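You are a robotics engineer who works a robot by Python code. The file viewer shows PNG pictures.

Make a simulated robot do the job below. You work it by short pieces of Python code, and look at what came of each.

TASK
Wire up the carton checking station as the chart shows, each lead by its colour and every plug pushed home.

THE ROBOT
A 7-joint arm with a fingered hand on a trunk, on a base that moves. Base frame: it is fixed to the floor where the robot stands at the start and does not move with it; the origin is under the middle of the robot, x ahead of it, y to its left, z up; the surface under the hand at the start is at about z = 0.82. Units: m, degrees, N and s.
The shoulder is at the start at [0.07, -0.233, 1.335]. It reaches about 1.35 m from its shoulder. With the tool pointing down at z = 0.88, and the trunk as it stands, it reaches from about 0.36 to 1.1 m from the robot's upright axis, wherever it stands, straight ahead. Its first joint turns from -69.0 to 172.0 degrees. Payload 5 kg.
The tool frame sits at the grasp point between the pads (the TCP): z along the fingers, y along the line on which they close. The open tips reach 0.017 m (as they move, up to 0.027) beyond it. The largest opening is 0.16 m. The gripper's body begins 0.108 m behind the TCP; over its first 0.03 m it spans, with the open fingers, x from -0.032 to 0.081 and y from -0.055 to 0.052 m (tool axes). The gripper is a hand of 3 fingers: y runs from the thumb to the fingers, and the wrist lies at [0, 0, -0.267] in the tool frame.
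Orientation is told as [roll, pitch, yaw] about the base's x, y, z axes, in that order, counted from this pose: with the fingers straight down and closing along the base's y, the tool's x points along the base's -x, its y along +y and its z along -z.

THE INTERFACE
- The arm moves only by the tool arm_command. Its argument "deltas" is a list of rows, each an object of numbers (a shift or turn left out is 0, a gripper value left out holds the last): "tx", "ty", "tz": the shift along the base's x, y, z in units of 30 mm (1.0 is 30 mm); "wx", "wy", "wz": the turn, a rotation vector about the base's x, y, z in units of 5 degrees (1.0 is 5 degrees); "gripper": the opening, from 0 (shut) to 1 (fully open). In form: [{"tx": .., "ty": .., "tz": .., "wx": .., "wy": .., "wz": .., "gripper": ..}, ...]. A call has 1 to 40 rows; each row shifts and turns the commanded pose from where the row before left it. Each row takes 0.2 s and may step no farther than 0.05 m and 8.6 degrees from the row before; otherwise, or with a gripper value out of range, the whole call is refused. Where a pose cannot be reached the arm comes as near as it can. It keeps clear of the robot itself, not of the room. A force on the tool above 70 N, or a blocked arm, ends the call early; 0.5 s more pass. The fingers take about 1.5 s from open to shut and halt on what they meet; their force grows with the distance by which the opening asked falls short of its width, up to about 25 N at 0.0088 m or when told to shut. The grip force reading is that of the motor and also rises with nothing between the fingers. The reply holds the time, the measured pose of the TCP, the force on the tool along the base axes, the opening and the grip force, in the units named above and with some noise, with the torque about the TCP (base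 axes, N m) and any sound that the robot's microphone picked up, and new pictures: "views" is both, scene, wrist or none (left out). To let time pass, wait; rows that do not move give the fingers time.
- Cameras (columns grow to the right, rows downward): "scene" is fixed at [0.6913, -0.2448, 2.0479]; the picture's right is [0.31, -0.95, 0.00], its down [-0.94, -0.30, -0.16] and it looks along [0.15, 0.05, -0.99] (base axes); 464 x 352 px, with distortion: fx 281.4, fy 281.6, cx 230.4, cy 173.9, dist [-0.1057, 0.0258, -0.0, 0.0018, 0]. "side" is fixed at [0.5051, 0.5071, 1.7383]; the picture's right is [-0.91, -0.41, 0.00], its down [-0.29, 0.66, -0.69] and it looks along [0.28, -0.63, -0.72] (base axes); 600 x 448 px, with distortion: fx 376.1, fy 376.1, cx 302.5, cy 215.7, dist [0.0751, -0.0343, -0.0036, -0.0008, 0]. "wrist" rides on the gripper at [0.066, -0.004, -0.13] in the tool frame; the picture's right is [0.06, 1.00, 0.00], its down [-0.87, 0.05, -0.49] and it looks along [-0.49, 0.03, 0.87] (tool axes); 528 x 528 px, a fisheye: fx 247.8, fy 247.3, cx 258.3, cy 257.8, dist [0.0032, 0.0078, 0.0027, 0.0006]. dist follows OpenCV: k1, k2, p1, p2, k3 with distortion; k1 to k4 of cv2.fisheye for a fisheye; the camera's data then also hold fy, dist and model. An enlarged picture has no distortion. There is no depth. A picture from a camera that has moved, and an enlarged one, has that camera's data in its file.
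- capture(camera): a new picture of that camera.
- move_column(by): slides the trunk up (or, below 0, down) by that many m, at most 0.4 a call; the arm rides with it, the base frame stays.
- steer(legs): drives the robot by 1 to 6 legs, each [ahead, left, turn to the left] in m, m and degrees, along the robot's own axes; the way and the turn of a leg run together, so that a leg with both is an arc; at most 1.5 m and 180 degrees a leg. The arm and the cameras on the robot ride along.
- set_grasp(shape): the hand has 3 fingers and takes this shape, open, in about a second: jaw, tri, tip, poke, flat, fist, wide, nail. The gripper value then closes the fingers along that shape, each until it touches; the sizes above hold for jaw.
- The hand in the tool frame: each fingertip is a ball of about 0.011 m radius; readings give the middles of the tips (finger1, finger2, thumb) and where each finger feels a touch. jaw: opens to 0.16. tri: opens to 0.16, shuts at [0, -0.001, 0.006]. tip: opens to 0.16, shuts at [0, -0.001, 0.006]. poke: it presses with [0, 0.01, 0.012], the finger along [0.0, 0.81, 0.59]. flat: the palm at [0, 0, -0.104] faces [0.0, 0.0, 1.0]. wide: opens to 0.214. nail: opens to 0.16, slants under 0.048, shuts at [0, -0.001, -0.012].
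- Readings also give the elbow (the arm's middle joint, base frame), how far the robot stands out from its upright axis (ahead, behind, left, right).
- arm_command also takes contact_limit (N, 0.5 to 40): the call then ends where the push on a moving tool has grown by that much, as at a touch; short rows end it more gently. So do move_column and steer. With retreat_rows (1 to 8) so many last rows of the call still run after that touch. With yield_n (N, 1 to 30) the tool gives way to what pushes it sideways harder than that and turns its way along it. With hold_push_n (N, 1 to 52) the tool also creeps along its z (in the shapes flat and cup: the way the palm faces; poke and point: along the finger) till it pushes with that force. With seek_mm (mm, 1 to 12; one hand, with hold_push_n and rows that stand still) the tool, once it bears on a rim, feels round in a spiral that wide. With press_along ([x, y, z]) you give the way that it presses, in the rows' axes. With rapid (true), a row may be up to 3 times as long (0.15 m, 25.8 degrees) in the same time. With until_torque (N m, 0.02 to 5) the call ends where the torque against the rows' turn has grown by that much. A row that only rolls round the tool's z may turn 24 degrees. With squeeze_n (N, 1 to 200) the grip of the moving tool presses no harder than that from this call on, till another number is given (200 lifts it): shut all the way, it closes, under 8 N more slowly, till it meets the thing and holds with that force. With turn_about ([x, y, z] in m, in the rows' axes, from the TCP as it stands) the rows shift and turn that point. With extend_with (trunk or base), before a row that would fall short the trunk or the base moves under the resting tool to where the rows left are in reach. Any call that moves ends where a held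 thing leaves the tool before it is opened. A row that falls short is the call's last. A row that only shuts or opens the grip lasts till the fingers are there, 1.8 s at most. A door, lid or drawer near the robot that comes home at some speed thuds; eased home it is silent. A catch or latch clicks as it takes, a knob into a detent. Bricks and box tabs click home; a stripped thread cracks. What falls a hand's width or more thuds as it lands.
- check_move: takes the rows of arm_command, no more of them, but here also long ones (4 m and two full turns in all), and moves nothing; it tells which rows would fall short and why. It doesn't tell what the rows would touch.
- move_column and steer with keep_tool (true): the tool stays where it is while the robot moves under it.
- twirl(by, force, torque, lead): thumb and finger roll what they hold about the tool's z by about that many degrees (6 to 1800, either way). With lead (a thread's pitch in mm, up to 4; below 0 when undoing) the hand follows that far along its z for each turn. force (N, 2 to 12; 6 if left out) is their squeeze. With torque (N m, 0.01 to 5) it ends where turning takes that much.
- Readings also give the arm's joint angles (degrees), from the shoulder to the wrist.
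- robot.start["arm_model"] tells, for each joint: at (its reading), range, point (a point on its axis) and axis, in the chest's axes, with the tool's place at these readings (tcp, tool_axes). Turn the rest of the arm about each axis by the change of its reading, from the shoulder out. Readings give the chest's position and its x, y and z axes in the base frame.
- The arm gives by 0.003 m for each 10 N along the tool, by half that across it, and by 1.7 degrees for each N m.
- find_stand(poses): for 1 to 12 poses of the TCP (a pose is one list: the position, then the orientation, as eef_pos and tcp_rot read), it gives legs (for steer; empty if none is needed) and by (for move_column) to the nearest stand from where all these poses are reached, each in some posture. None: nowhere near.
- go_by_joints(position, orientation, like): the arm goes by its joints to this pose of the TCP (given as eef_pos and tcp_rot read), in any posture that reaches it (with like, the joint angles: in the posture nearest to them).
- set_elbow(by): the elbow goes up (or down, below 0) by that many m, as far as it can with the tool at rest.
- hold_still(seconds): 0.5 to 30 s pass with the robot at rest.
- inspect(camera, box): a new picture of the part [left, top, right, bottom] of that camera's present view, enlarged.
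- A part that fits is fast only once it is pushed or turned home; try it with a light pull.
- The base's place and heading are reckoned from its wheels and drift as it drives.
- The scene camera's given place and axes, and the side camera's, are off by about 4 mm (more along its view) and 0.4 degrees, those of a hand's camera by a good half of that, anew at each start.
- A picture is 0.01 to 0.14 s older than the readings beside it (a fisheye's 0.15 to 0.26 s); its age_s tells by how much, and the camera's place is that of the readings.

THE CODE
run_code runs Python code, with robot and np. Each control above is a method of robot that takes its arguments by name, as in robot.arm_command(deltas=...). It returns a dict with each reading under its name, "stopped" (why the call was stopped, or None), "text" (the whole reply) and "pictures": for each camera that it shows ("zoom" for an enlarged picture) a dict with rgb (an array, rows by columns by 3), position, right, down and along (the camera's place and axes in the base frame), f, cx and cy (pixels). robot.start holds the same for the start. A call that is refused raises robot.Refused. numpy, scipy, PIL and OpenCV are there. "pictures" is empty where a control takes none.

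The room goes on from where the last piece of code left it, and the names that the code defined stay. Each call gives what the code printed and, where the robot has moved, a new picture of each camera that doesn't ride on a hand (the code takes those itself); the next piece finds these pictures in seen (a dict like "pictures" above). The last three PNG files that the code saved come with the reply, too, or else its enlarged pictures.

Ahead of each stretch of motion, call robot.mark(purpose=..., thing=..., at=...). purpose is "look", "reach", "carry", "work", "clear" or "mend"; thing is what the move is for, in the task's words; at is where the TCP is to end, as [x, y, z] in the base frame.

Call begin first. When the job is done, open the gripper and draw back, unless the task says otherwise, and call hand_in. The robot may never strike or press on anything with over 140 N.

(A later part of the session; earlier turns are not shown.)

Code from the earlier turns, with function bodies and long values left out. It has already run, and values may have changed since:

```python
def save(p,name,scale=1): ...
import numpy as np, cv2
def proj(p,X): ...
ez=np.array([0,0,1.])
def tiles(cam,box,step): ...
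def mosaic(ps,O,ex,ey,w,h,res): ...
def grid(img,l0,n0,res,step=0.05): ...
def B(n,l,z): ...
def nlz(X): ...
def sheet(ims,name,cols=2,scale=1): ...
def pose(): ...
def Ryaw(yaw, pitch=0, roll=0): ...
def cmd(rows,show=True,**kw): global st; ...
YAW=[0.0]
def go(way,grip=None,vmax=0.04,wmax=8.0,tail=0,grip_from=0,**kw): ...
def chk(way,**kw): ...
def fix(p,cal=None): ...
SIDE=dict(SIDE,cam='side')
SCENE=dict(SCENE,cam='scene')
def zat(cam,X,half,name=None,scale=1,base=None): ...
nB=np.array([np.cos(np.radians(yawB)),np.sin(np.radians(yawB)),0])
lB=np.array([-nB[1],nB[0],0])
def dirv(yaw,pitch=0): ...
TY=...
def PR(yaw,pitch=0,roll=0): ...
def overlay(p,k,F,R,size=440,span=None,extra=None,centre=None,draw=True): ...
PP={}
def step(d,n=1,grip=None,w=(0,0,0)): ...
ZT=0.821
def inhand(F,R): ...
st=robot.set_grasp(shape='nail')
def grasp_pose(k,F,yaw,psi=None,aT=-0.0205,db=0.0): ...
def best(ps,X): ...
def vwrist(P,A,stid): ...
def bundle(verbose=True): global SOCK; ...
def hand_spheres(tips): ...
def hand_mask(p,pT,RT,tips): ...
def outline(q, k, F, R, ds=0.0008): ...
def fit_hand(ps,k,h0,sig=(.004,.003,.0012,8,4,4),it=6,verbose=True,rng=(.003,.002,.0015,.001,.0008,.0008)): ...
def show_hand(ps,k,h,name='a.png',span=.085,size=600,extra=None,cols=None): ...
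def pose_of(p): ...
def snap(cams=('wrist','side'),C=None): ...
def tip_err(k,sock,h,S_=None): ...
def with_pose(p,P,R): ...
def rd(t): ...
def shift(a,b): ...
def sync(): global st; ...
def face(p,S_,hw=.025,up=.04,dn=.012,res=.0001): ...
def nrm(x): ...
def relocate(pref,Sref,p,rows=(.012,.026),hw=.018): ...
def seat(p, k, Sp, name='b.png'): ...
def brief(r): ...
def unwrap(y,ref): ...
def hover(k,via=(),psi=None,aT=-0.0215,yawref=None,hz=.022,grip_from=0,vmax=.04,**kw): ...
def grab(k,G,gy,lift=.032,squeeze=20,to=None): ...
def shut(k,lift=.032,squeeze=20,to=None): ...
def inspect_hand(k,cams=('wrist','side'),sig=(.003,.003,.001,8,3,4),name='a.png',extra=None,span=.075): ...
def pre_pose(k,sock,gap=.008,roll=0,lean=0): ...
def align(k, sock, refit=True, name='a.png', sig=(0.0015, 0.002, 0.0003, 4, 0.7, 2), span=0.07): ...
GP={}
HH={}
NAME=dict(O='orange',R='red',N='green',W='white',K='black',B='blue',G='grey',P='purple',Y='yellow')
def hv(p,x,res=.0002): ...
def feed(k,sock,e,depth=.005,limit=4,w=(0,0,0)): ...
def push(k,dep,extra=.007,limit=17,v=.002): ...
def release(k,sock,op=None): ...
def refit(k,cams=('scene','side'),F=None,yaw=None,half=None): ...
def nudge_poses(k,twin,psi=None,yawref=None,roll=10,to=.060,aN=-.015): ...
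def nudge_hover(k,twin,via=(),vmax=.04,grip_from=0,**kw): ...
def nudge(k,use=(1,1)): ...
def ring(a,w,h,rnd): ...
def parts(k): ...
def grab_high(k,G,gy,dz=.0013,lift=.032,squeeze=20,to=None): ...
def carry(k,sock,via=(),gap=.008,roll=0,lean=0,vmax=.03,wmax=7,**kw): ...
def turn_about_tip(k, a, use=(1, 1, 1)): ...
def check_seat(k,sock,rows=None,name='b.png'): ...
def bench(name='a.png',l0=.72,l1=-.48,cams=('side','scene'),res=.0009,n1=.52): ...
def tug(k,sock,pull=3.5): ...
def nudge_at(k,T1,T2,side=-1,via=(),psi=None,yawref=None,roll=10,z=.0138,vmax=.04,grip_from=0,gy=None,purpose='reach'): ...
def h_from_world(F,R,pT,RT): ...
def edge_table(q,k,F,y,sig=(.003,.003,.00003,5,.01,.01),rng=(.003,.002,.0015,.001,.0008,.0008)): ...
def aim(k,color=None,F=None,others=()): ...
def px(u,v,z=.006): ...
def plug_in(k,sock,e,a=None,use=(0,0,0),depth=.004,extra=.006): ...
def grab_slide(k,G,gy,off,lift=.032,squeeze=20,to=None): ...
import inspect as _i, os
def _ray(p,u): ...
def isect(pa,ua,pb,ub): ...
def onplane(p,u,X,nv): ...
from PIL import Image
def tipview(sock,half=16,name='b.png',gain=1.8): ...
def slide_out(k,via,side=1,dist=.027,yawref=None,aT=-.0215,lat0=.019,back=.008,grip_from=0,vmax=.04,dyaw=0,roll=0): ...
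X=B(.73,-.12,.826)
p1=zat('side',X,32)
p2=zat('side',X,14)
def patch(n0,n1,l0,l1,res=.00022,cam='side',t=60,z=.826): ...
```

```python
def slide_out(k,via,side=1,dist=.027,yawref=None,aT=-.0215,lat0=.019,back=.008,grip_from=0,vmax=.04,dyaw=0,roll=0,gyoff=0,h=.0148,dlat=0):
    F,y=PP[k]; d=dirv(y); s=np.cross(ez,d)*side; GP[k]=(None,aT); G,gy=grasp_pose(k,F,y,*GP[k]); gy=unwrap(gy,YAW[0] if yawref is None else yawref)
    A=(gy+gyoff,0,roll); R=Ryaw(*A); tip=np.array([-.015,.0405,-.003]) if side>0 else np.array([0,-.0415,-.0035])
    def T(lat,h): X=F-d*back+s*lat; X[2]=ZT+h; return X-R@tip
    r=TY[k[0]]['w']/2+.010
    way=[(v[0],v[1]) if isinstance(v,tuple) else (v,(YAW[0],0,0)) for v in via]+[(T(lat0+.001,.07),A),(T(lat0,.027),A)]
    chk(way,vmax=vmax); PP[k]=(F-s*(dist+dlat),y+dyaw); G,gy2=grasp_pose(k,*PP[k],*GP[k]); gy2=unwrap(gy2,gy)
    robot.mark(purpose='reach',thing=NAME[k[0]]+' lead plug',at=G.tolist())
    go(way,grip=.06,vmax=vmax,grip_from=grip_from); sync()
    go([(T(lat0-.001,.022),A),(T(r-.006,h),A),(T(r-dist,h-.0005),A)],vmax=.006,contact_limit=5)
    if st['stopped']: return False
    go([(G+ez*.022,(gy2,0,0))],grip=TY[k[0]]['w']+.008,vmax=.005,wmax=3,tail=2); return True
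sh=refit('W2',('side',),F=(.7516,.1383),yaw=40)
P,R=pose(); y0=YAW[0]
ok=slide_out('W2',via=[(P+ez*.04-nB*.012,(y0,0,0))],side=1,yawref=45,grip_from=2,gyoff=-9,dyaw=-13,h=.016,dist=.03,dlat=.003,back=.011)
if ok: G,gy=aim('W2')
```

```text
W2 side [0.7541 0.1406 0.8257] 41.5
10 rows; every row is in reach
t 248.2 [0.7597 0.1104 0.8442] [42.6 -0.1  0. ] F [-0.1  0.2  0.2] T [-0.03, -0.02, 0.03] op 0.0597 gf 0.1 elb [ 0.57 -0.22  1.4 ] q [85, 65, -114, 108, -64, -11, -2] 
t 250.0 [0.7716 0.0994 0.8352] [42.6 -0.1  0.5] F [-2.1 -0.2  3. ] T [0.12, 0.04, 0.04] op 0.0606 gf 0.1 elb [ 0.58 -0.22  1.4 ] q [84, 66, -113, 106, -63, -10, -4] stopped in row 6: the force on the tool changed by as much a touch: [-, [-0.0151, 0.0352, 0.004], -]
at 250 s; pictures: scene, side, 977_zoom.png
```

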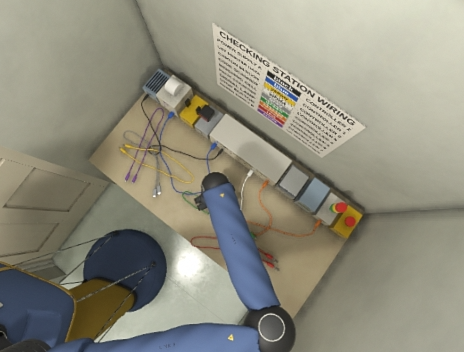

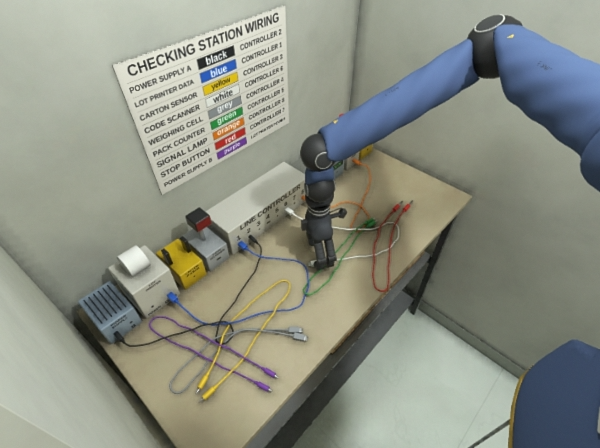

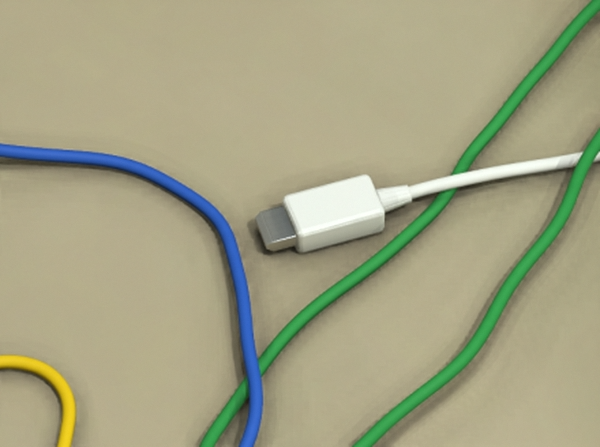

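```python
X=B(.76,.125,.826)
p1=zat('side',X,22); p2=zat('wrist',X,80)
sheet([p1['rgb'],p2['rgb']],'a.png')
```

```text
at 250 s; pictures: a.png
```

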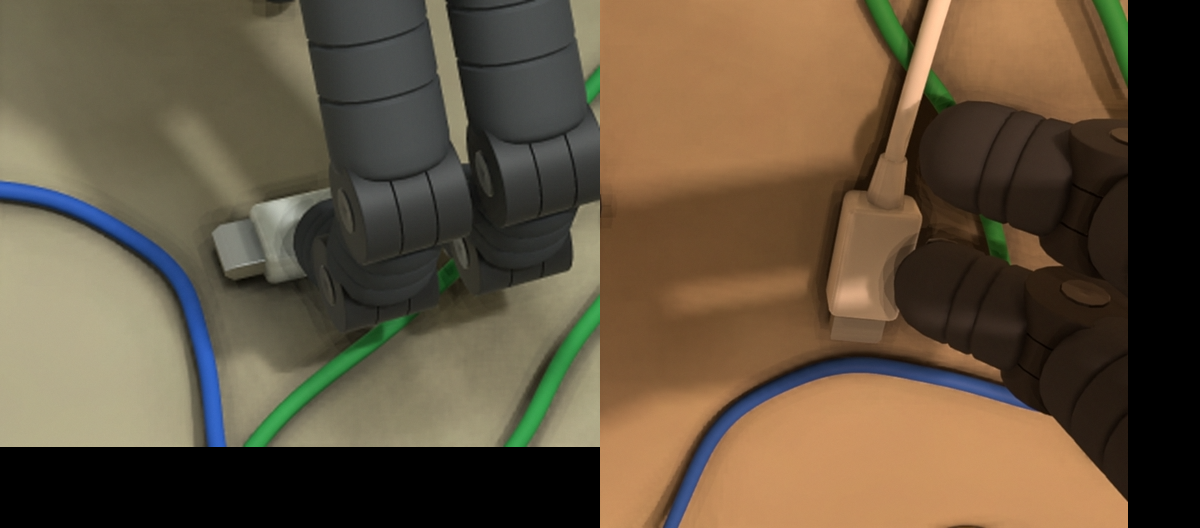

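```python
sync(); P,R=pose(); s=np.cross(ez,dirv(41.5)); A=(YAW[0],0,0)
go([(P-s*.004+ez*.0004,A),(P-s*.024+ez*.0004,A)],vmax=.006,contact_limit=7)
if not st['stopped']:
    PP['W2']=(B(.7541,.1406,ZT+.00475)-s*.029,33.); G,gy=grasp_pose('W2',*PP['W2'],*GP['W2']); gy=unwrap(gy,45)
    go([(G+ez*.022,(gy,0,0))],grip=.024,vmax=.005,wmax=3,tail=2); G,gy=aim('W2')
```

```text
t 252.3 [0.7932 0.0873 0.8338] [42.6  0.3 -0.4] F [0.8 0.4 0.3] T [0.0, 0.0, 0.03] op 0.0601 gf 0.1 elb [ 0.58 -0.22  1.39] q [84, 65, -113, 103, -63, -10, -6] 
t 255.2 [0.7645 0.1066 0.8444] [42.5 -0.4 -0.1] F [ 0.1  0.1 -0.1] T [0.0, -0.02, -0.01] op 0.024 gf 0.0 elb [ 0.57 -0.23  1.4 ] q [84, 66, -112, 108, -64, -11, -3] 
plug [0.7767 0.1303 0.8257] 31.8 moved [1.4 4.5] hand err a,b,z [-1.6 -4.4 22.9] yaw err 0.7
at 255 s; pictures: scene, side, a.png
```

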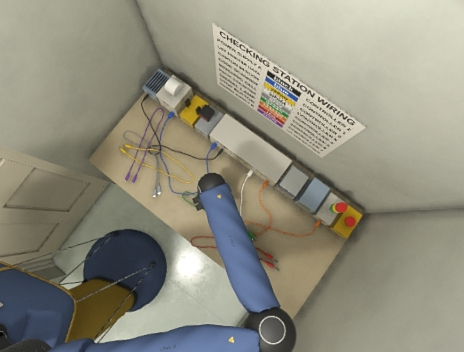

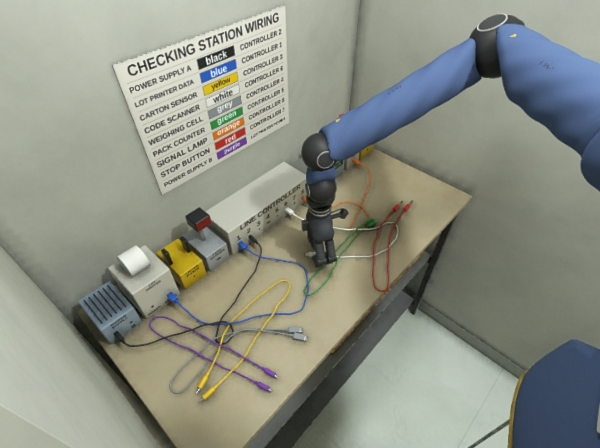

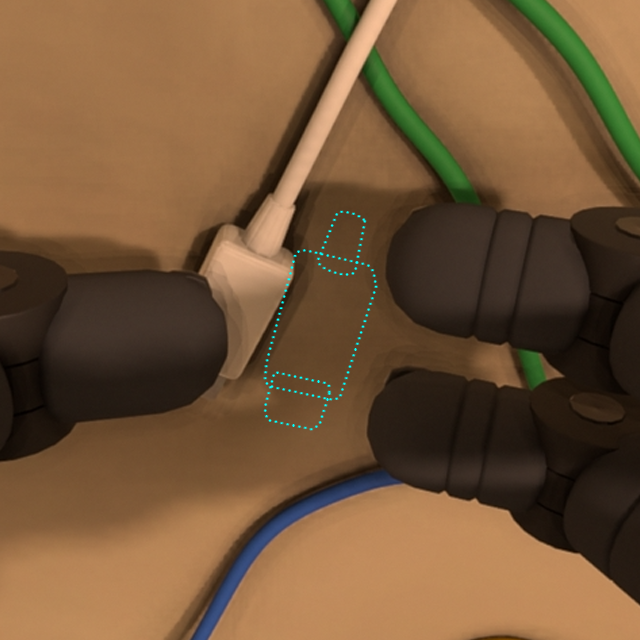

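```python
print(px(255,255),px(287,200),px(380,10))
sh=refit('W2',('side',),F=(.798,.113),yaw=20)
p=zat('wrist',PP['W2'][0]-dirv(20)*.01,70); sh.append(p['rgb'])
sheet(sh,'b.png')
```

```text
[ 0.762  -0.1599  0.827 ] [ 0.7499 -0.1634  0.827 ] [ 0.7158 -0.1761  0.827 ]
W2 side [0.804  0.1231 0.8257] 29.4
at 255 s; pictures: b.png
```

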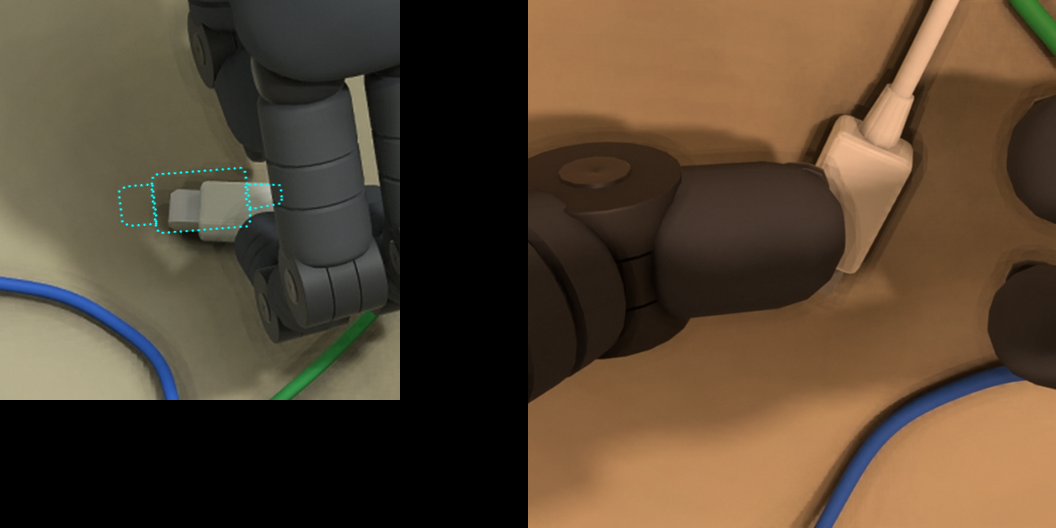

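```python
PP['W2']=(B(.7932,.115,ZT+.00475),19.)
G,gy=aim('W2',color=False)
p=zat('side',PP['W2'][0],20); sheet([np.array(Image.open('a.png')),overlay(p,'W2',PP['W2'][0],PR(PP['W2'][1]),size=640,span=.09)],'b.png'); os.remove('a.png')
```

```text
plug [0.7925 0.1161 0.8257] 19.7 moved [0.1 1.3] hand err a,b,z [-3.3 11.2 22.9] yaw err 12.8
at 255 s; pictures: b.png
```

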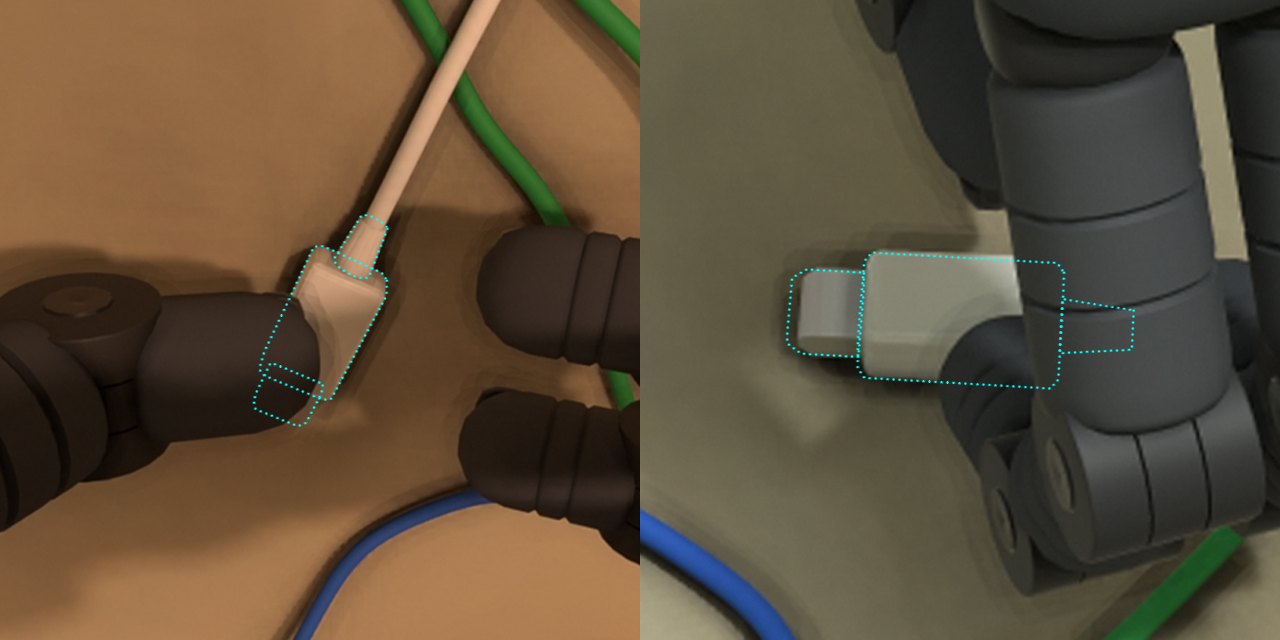

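```python
os.remove('b.png')
grab_high('W2',G,gy,dz=.0006,to='SC')
HH['W2']=np.array([-.0235,-.0028,-.0057,6.4,1,-.5])
inspect_hand('W2',cams=('wrist','side'),sig=(.003,.003,.002,8,.25,1.))
```

```text
t 256.9 [0.774  0.0981 0.8208] [29.7  0.2  0.1] F [ 0.3 -0.1  0.2] T [-0.02, 0.0, 0.0] op 0.024 gf 0.1 elb [ 0.58 -0.22  1.39] q [82, 65, -112, 105, -62, -10, 8] 
z 0.8211892129865486
t 258.2 [0.7739 0.0983 0.8211] [29.7  0.2  0.1] F [0.1 0.2 0.3] T [0.0, 0.03, -0.02] op 0.0067 gf 5.4 elb [ 0.58 -0.22  1.39] q [82, 65, -112, 105, -62, -10, 8]  touch: [[0.0114, 0.0006, -0.0055], [-0.0149, 0.0066, -0.0096], [-0.0003, -0.0099, -0.0094]]
t 259.2 [0.7744 0.0978 0.8391] [29.7  0.1  0.1] F [ 0.5 -0.5  0.3] T [-0.01, 0.02, 0.0] op 0.0056 gf 5.5 elb [ 0.58 -0.22  1.4 ] q [83, 66, -112, 106, -64, -10, 8]  touch: [[0.0099, 0.001, -0.0031], [-0.0167, 0.0081, -0.0016], [0.0003, -0.0092, -0.0039]]
t 260.3 [0.7752 0.0973 0.8522] [29.7  0.2  0.1] F [-0.6  0.1 -0.7] T [-0.02, 0.02, -0.01] op 0.003 gf 20.0 elb [ 0.57 -0.23  1.4 ] q [84, 66, -111, 107, -65, -10, 9]  touch: [[0.009, 0.0016, -0.0009], [-0.0144, 0.0086, -0.0022], [-0.002, -0.009, -0.0022]]
[[0.0147, 0.0086, -0.0098], [-0.0147, 0.0134, -0.0112], [0.0001, -0.0172, -0.0121]]
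hand fit F [-24.8  -1.   -1.1] psi,pitch,roll [ 0.6  1.  -0.5] tip [-34.8  -1.1  -1.3] +- [0.2 0.1 0.3] [0.4 0.2 1. ]
at 260 s; pictures: scene, side, a.png
```

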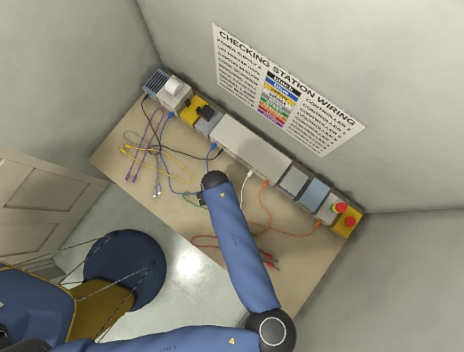

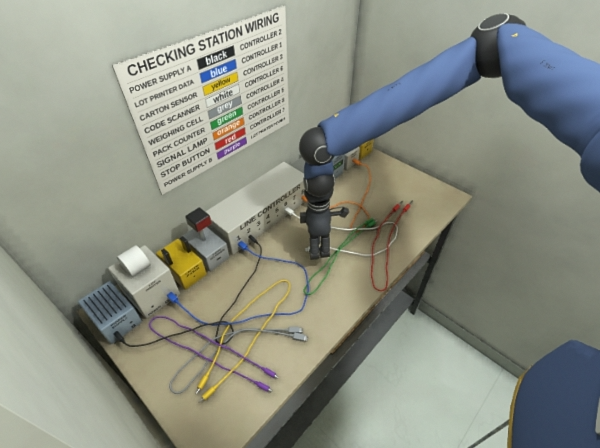

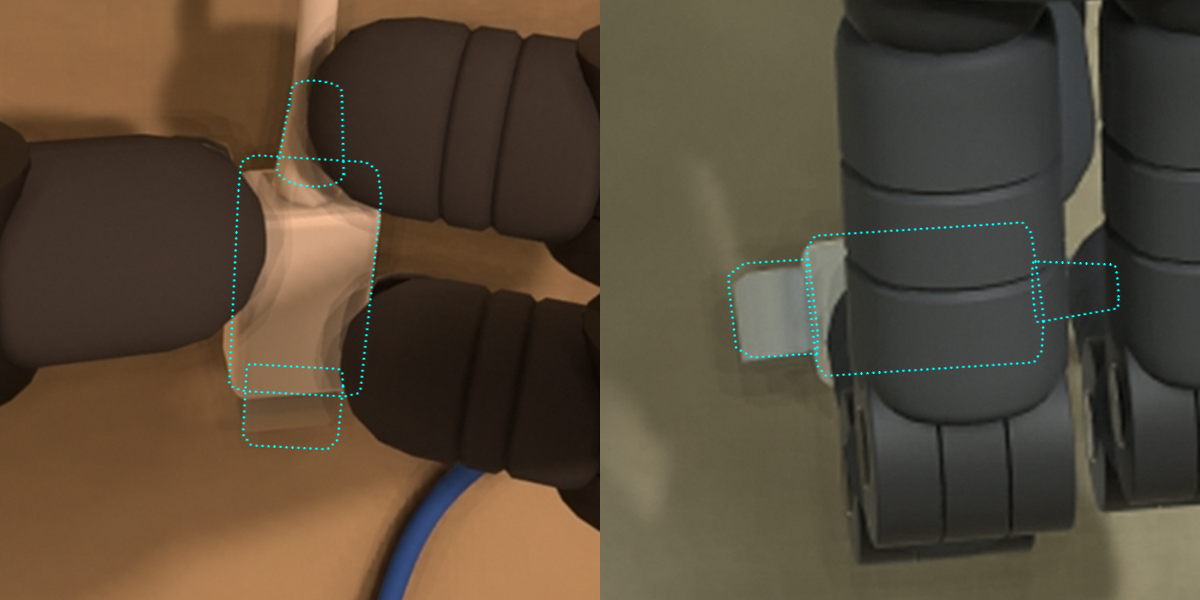

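```python
HH['W2']=np.array([-.0235,-.002,-.002,3,0,-14])
inspect_hand('W2',cams=('wrist','side'),sig=(.003,.003,.002,8,3,8.))
P,R=pose(); X=P+R@np.array([-.015,-.001,-.002])
p=zat('wrist',X,40); a_=np.array(Image.fromarray(p['rgb']).resize((900,900),Image.BICUBIC)).astype(float); p2=zat('side',P+R@np.array([-.028,-.001,-.002]),9)
sheet([np.clip((a_-30)*2,0,255).astype(np.uint8),np.clip((np.array(Image.fromarray(p2['rgb']).resize((900,670),Image.BICUBIC)).astype(float)-40)*2,0,255).astype(np.uint8)],'b.png')
```

```text
hand fit F [-24.5  -1.6  -0.2] psi,pitch,roll [  0.7  -9.6 -12.4] tip [-34.3  -1.7   1.5] +- [0.2 0.1 0.3] [0.3 1.2 2.8]
at 260 s; pictures: a.png, b.png
```

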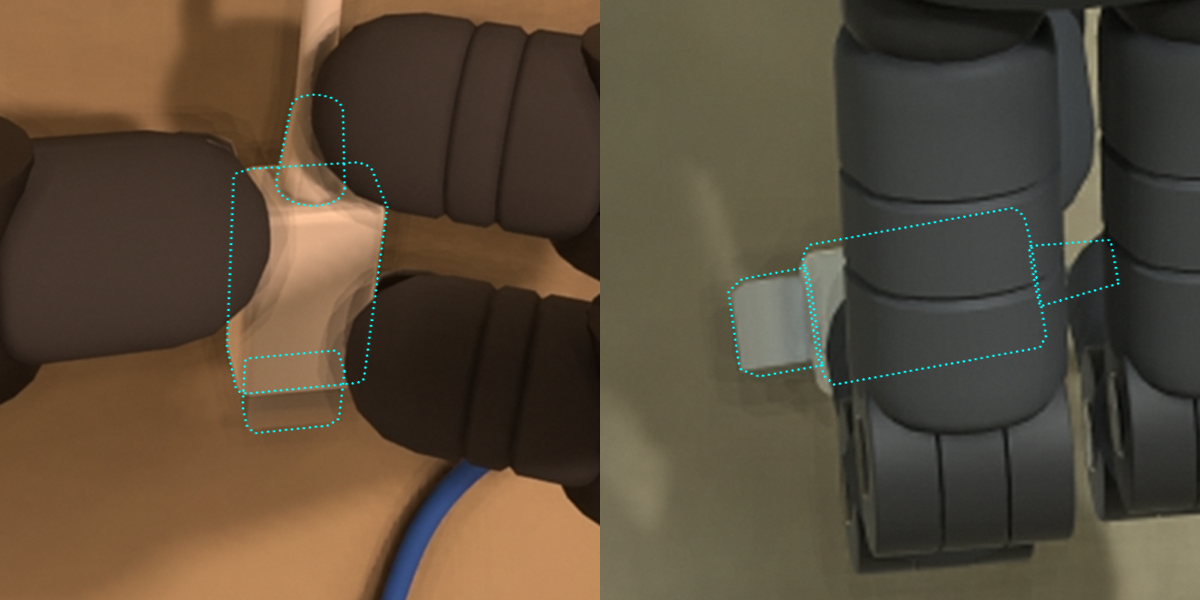

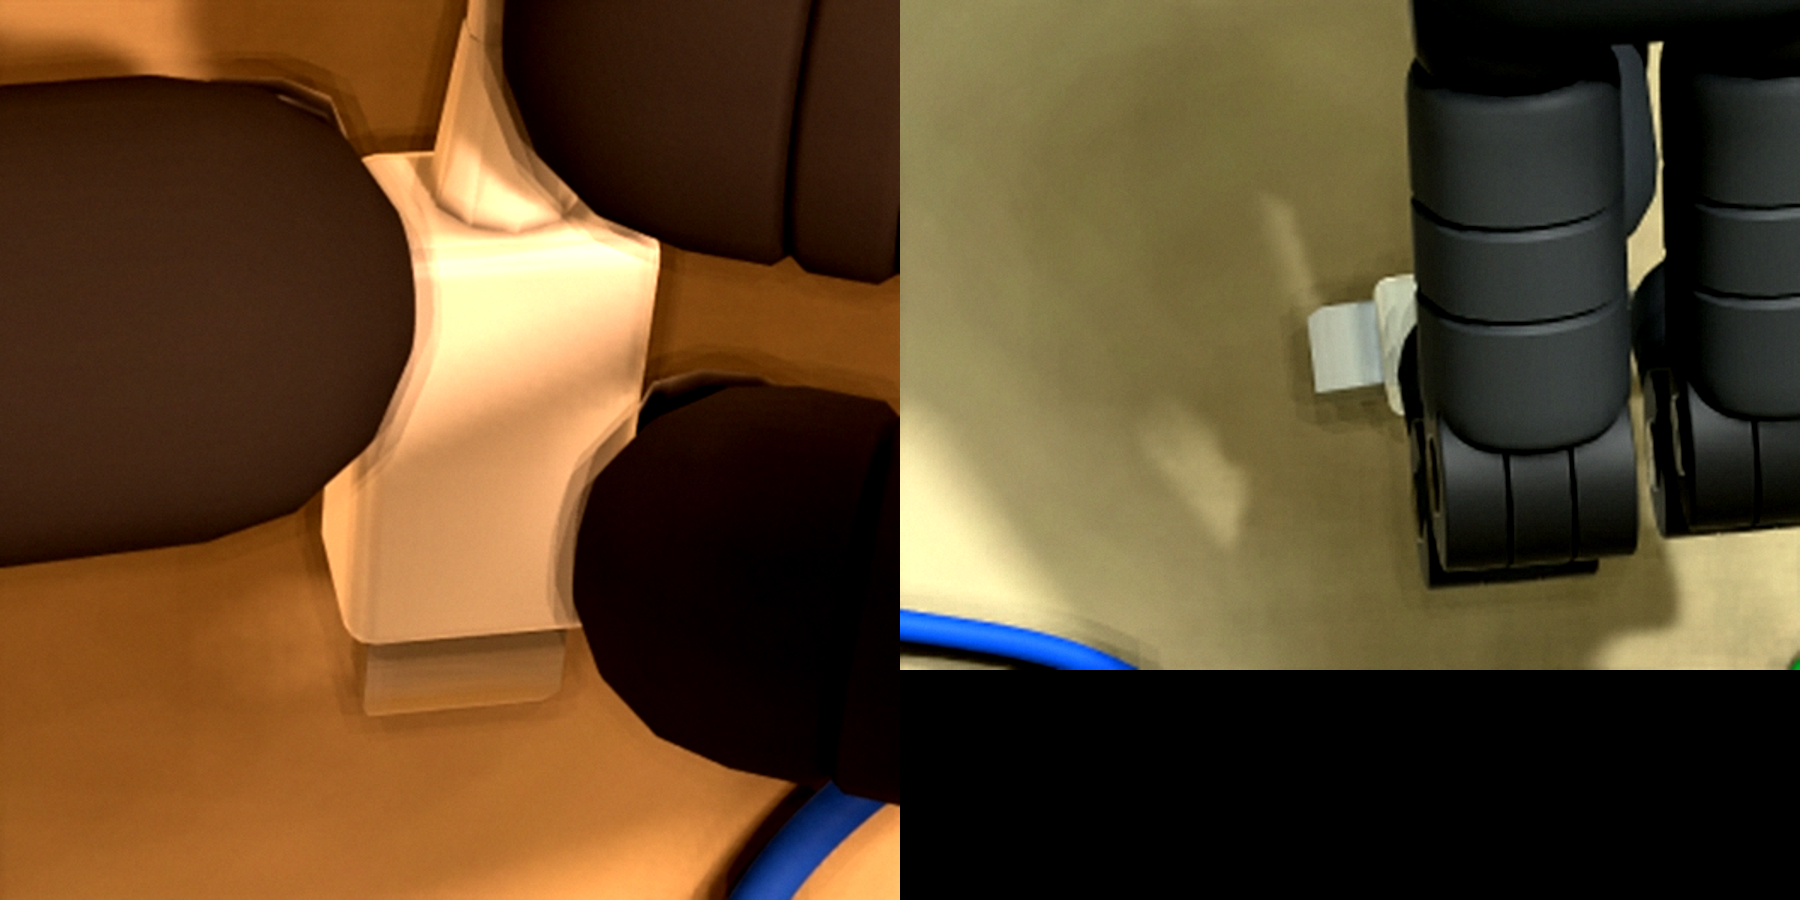

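```python
os.remove('b.png'); sync(); P,R=pose(); A=(YAW[0],0,0)
G0=G.copy(); robot.mark(purpose='mend',thing=NAME['W']+' lead plug',at=G0.tolist())
go([(G0+ez*.014,A),(G0+ez*.005,A)],vmax=.008,contact_limit=2.5); sync()
cmd([dict(gripper=.024/.16),{}])
G,gy=aim('W2',color=False)
```

```text
t 261.8 [0.7743 0.0998 0.8277] [29.8 -0.1 -0.3] F [-1.1  0.5  1.8] T [0.01, -0.03, 0.01] op 0.0022 gf 19.9 elb [ 0.57 -0.22  1.39] q [82, 65, -112, 105, -62, -11, 8]  touch: [[0.009, 0.0015, -0.0012], [-0.0147, 0.0078, -0.0023], [-0.0021, -0.0087, -0.0014]]
t 263.6 [0.7746 0.0995 0.8272] [29.8  0.  -0.3] F [0.1 0.1 0.5] T [0.02, 0.04, 0.02] op 0.0224 gf 0.0 elb [ 0.57 -0.22  1.39] q [82, 65, -112, 105, -62, -11, 8] 
plug [0.7949 0.1173 0.8257] 20.8 moved [ 2.6 -0.6] hand err a,b,z [-2.7  0.6  6.1] yaw err -1.2
at 264 s; pictures: scene, side, a.png
```

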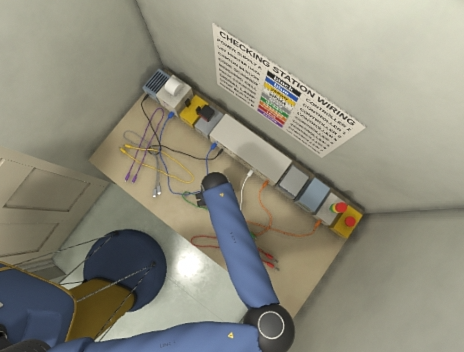

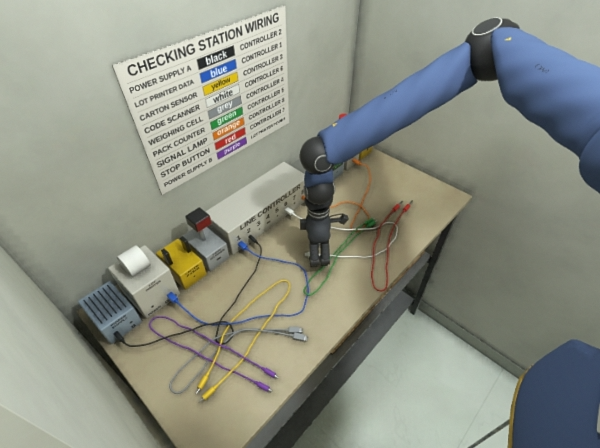

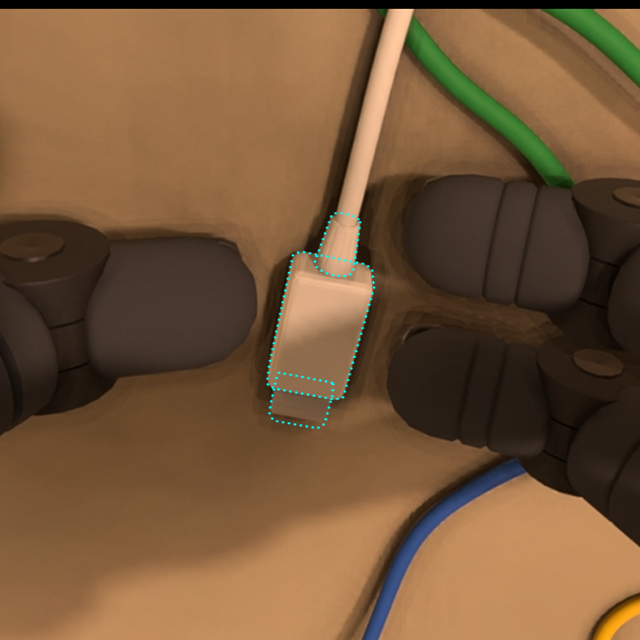

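```python
go([(G+ez*.0003,(gy,0,0))],vmax=.004,contact_limit=4); sync()
cmd([{}]*2,hold_push_n=3); shut('W2',.032,20,'SC')
HH['W2']=np.array([-.0235,-.0028,-.0057,6.4,1,-.5])
inspect_hand('W2',cams=('wrist','side'),sig=(.003,.003,.002,8,.25,1.))
p=zat('side',B(.99,.32,.93),40,'b.png')
```

```text
t 264.4 [0.7758 0.1024 0.8202] [31.4  0.  -0.2] F [-0.  -0.5  0.3] T [-0.01, -0.04, 0.01] op 0.0224 gf 0.1 elb [ 0.58 -0.22  1.39] q [82, 65, -112, 105, -62, -11, 7] 
t 265.2 [0.7761 0.1021 0.819 ] [31.4 -0.1 -0.2] F [-0.1 -0.  -0.1] T [-0.04, 0.02, -0.01] op 0.0224 gf 0.0 elb [ 0.58 -0.22  1.39] q [82, 64, -112, 104, -62, -11, 6] 
t 266.8 [0.7775 0.1015 0.8187] [31.3 -0.1 -0.2] F [0.2 0.8 3.8] T [0.05, -0.01, -0.01] op 0.01 gf 5.1 elb [ 0.58 -0.22  1.39] q [82, 64, -112, 104, -62, -11, 6]  touch: [[0.0143, 0.0105, -0.005], [-0.014, 0.0119, -0.007], [-0.0005, -0.0087, -0.0115]]
t 267.7 [0.7779 0.1022 0.8347] [31.3  0.  -0.2] F [-0.2 -0.6  0.3] T [0.0, -0.03, -0.02] op 0.0098 gf 5.1 elb [ 0.58 -0.22  1.4 ] q [83, 65, -112, 105, -63, -11, 7]  touch: [[0.0123, 0.0049, -0.0076], [-0.0144, 0.0063, -0.0119], [-0.002, -0.0085, -0.0126]]
t 268.8 [0.7766 0.102  0.8514] [31.3  0.  -0.2] F [-1.  -0.2 -0.1] T [-0.03, -0.03, 0.03] op 0.0078 gf 20.3 elb [ 0.57 -0.22  1.4 ] q [85, 66, -111, 107, -65, -10, 8]  touch: [[0.0131, 0.0053, -0.0087], [-0.0138, 0.0071, -0.0123], [-0.0033, -0.0069, -0.009]]
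[[0.0156, 0.0125, -0.0114], [-0.0149, 0.0144, -0.0119], [-0.0002, -0.0165, -0.0127]]
hand fit F [-23.2  -2.5  -8.4] psi,pitch,roll [ 7.5  0.9 -0.6] tip [-33.2  -3.8  -8.6] +- [0.1 0.1 0.2] [0.3 0.2 0.9]
at 269 s; pictures: scene, side, a.png, b.png
```

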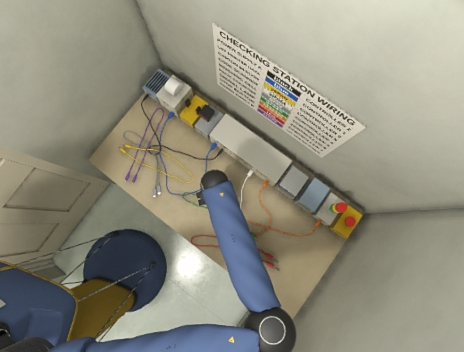

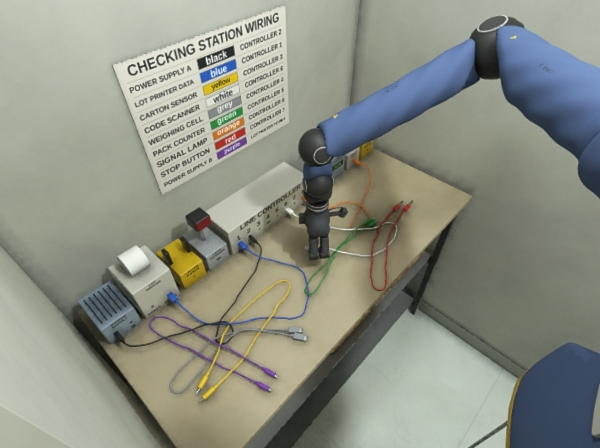

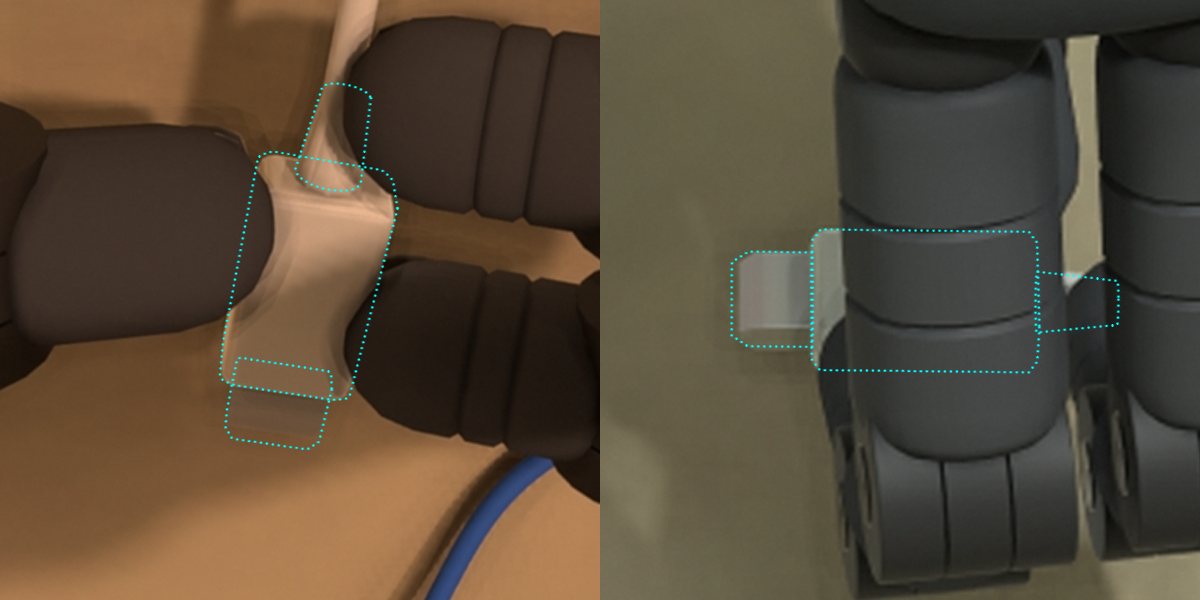

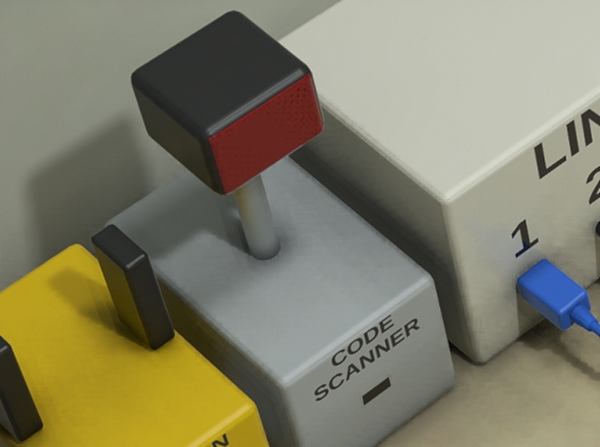

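```python
q=fix(p); print(q['rgb'].shape)
# front face of the head is symmetric about the socket's l
for ua,ub in (((210,137),(313,73)),((222,193),(325,132))):
    best_=None
    for n_ in np.arange(.95,1.03,.001):
        a_=nlz(onplane(q,ua,B(n_,0,0),nB)); b_=nlz(onplane(q,ub,B(n_,0,0),nB)); er=abs((a_[1]+b_[1])/2-.321)
        if best_ is None or er<best_[0]: best_=(er,a_,b_)
    print(best_)
ps=zat('scene',B(.99,.36,.95),30,'b.png'); os.remove('a.png')
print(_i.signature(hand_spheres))
```

```text
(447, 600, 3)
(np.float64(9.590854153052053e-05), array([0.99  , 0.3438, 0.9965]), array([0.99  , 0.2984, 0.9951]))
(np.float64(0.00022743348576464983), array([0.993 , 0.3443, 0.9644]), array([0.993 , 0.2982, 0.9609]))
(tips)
at 269 s; pictures: b.png
```

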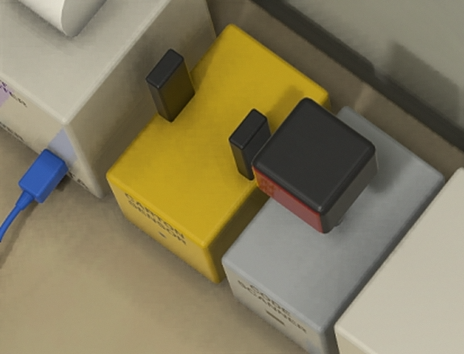

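```python
e,a=carry('W2','SC',via=[(B(.81,.19,.868),(22,0,0)),(B(.86,.29,.864),(0,0,0))]); print(e,a)
tipview('SC',half=22,gain=1.4)
```

```text
to [0.9197 0.3207 0.8445] [-11.7   0.8   0.7]
t 272.1 [0.9207 0.3234 0.844 ] [-11.5   1.    0.8] F [-0.1  0.2 -0.4] T [0.0, -0.03, 0.01] op 0.0078 gf 19.8 elb [ 0.7  -0.01  1.36] q [81, 40, -103, 81, -70, -3, 52]  touch: [[0.0127, 0.0059, -0.0084], [-0.0141, 0.0073, -0.0121], [-0.0029, -0.0069, -0.0115]]
hand fit F [-23.6  -2.7  -8.3] psi,pitch,roll [ 7.5  1.1 -0.7] tip [-33.5  -4.   -8.5] +- [0.2 0.1 0.3] [0.3 0.6 1.4]
socket seen off by [-0.   1.3  0.5] size [12.9  5.2]
tip-socket n,l,z [-7.2  1.3 -1.6] yaw,pitch,roll 0.1 0.1 -0.1
[-0.0072  0.0013 -0.0016] [ 0.1348  0.0896 -0.1135]
n [-4.22 19.44] l [25.46  3.57] z [-1.06 17.6 ]
at 272 s; pictures: scene, side, a.png, b.png
```

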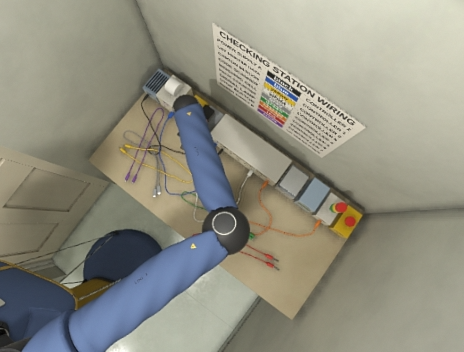

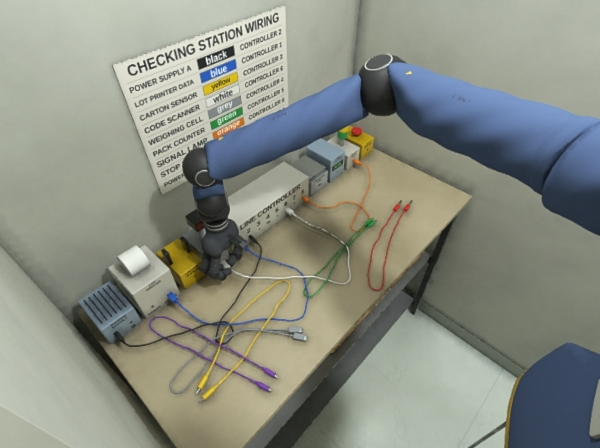

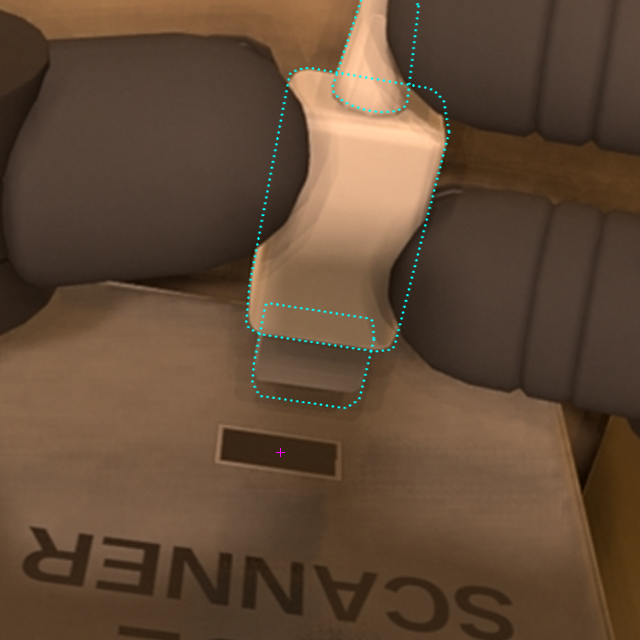

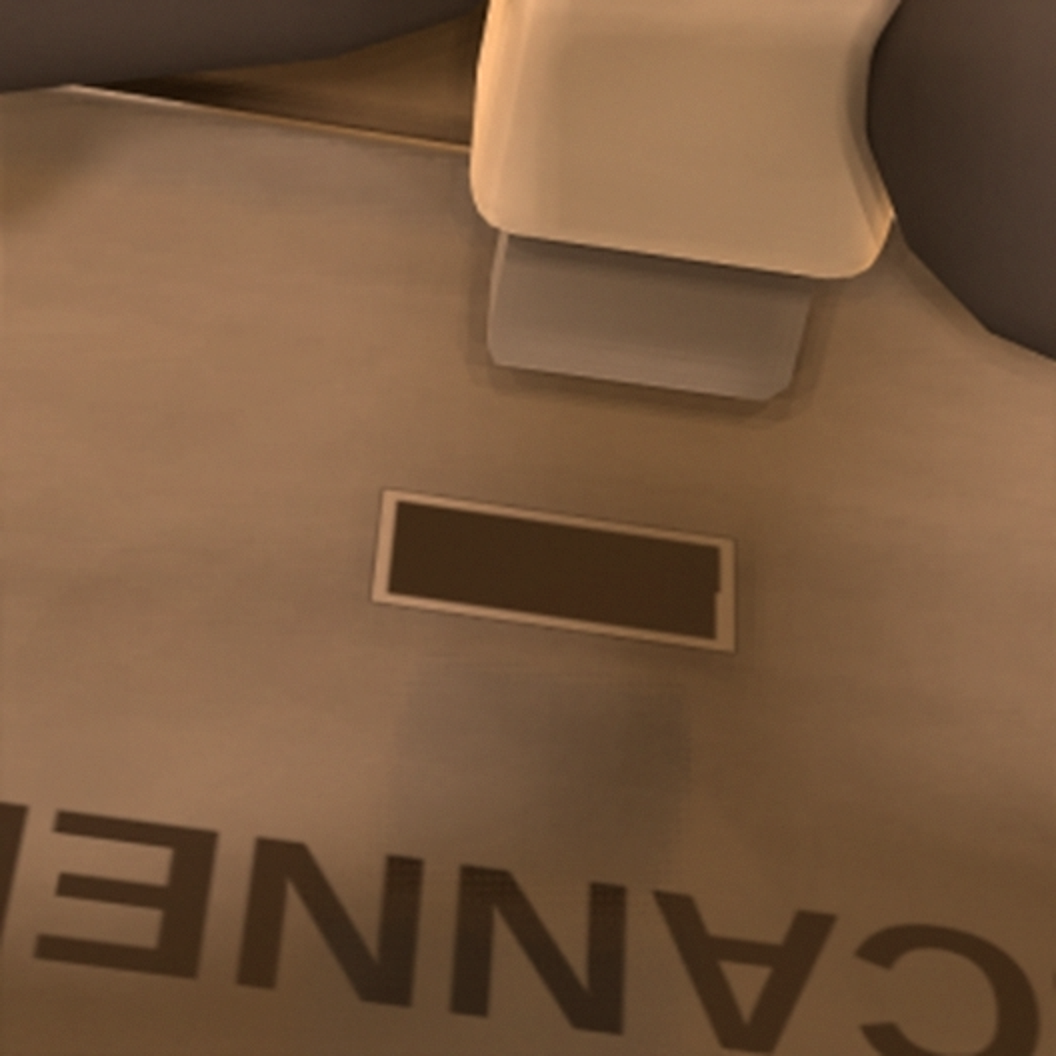

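```python
os.remove('a.png')
def finish(k,sock,op=None):
    g=tug(k,sock); F=np.array(st.get('mean force',st['wrist_force']))@nB
    if g<.0012 and F>1.2: release(k,sock,op=op); os.remove('b.png'); return True
    print('NOT released',g,F); return False
r=plug_in('W2','SC',e,a,use=(0,0,0)); print(r)
if r and finish('W2','SC',op=.021): bench('a.png')
```

```text
t 274.4 [0.9286 0.3174 0.8447] [-11.5   0.9   0.8] F [-0.6 -0.3 -0.1] T [0.0, 0.06, 0.0] op 0.0074 gf 20.1 elb [ 0.7  -0.01  1.36] q [82, 40, -104, 80, -70, -2, 51] stopped in row 7: the force on the tool changed by as much a touch: [[0.0134, 0.005, -0.009], [-0.013, 0.0067, -0.0118], [-0.0022, -0.008, -0.0108]]
depth mm 1.5
blocked
False
at 275 s; pictures: scene, side, b.png
```

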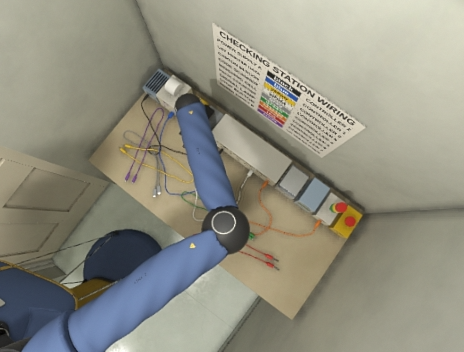

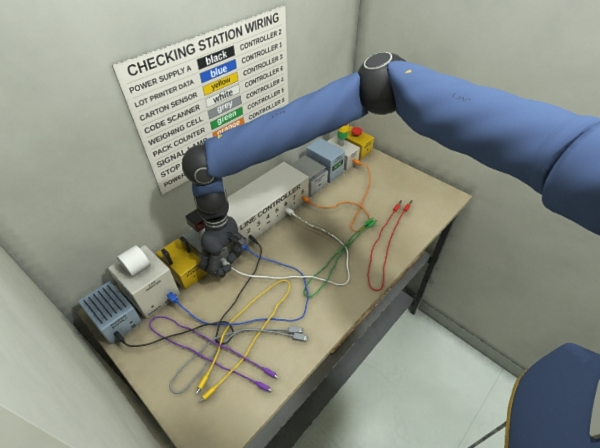

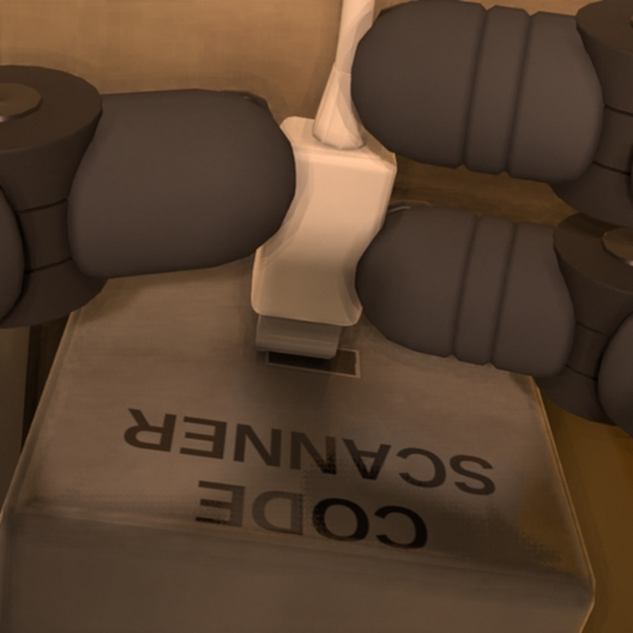

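```python
tipview('SC',half=16,gain=1.6)
```

```text
n [-4.73 20.24] l [25.5   3.69] z [-0.05 16.43]
at 279 s; pictures: b.png
```

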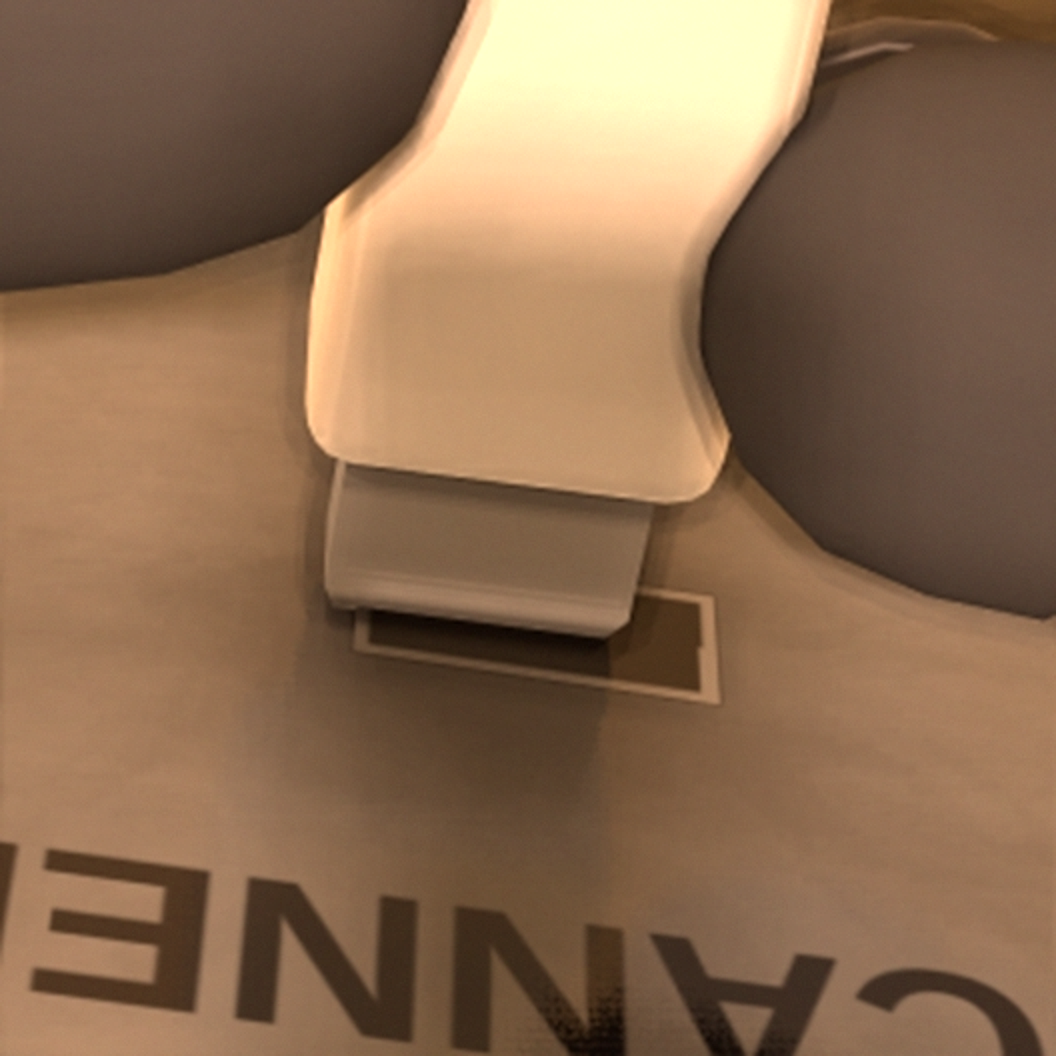

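```python
sync(); P0=pose()[0]
cmd(step(-nB*.0012,1)+step(lB*.0022+ez*.0013,1)+[{},{}]); sync(); print((nlz(pose()[0])-nlz(P0))*1000); tipview('SC',half=16,gain=1.6)
```

```text
t 284.5 [0.926  0.3218 0.8451] [-11.5   0.9   0.8] F [-0.3 -0.1 -0.3] T [0.01, -0.01, 0.0] op 0.0074 gf 20.1 elb [ 0.7  -0.01  1.36] q [82, 40, -104, 80, -70, -2, 51]  touch: [[0.0117, 0.0046, -0.0047], [-0.0144, 0.0069, -0.013], [-0.0016, -0.0081, -0.01]]
[-2.6429  3.8067  0.056 ]
n [-4.45 20.04] l [25.48  3.69] z [-0.63 16.62]
at 285 s; pictures: scene, side, b.png
```

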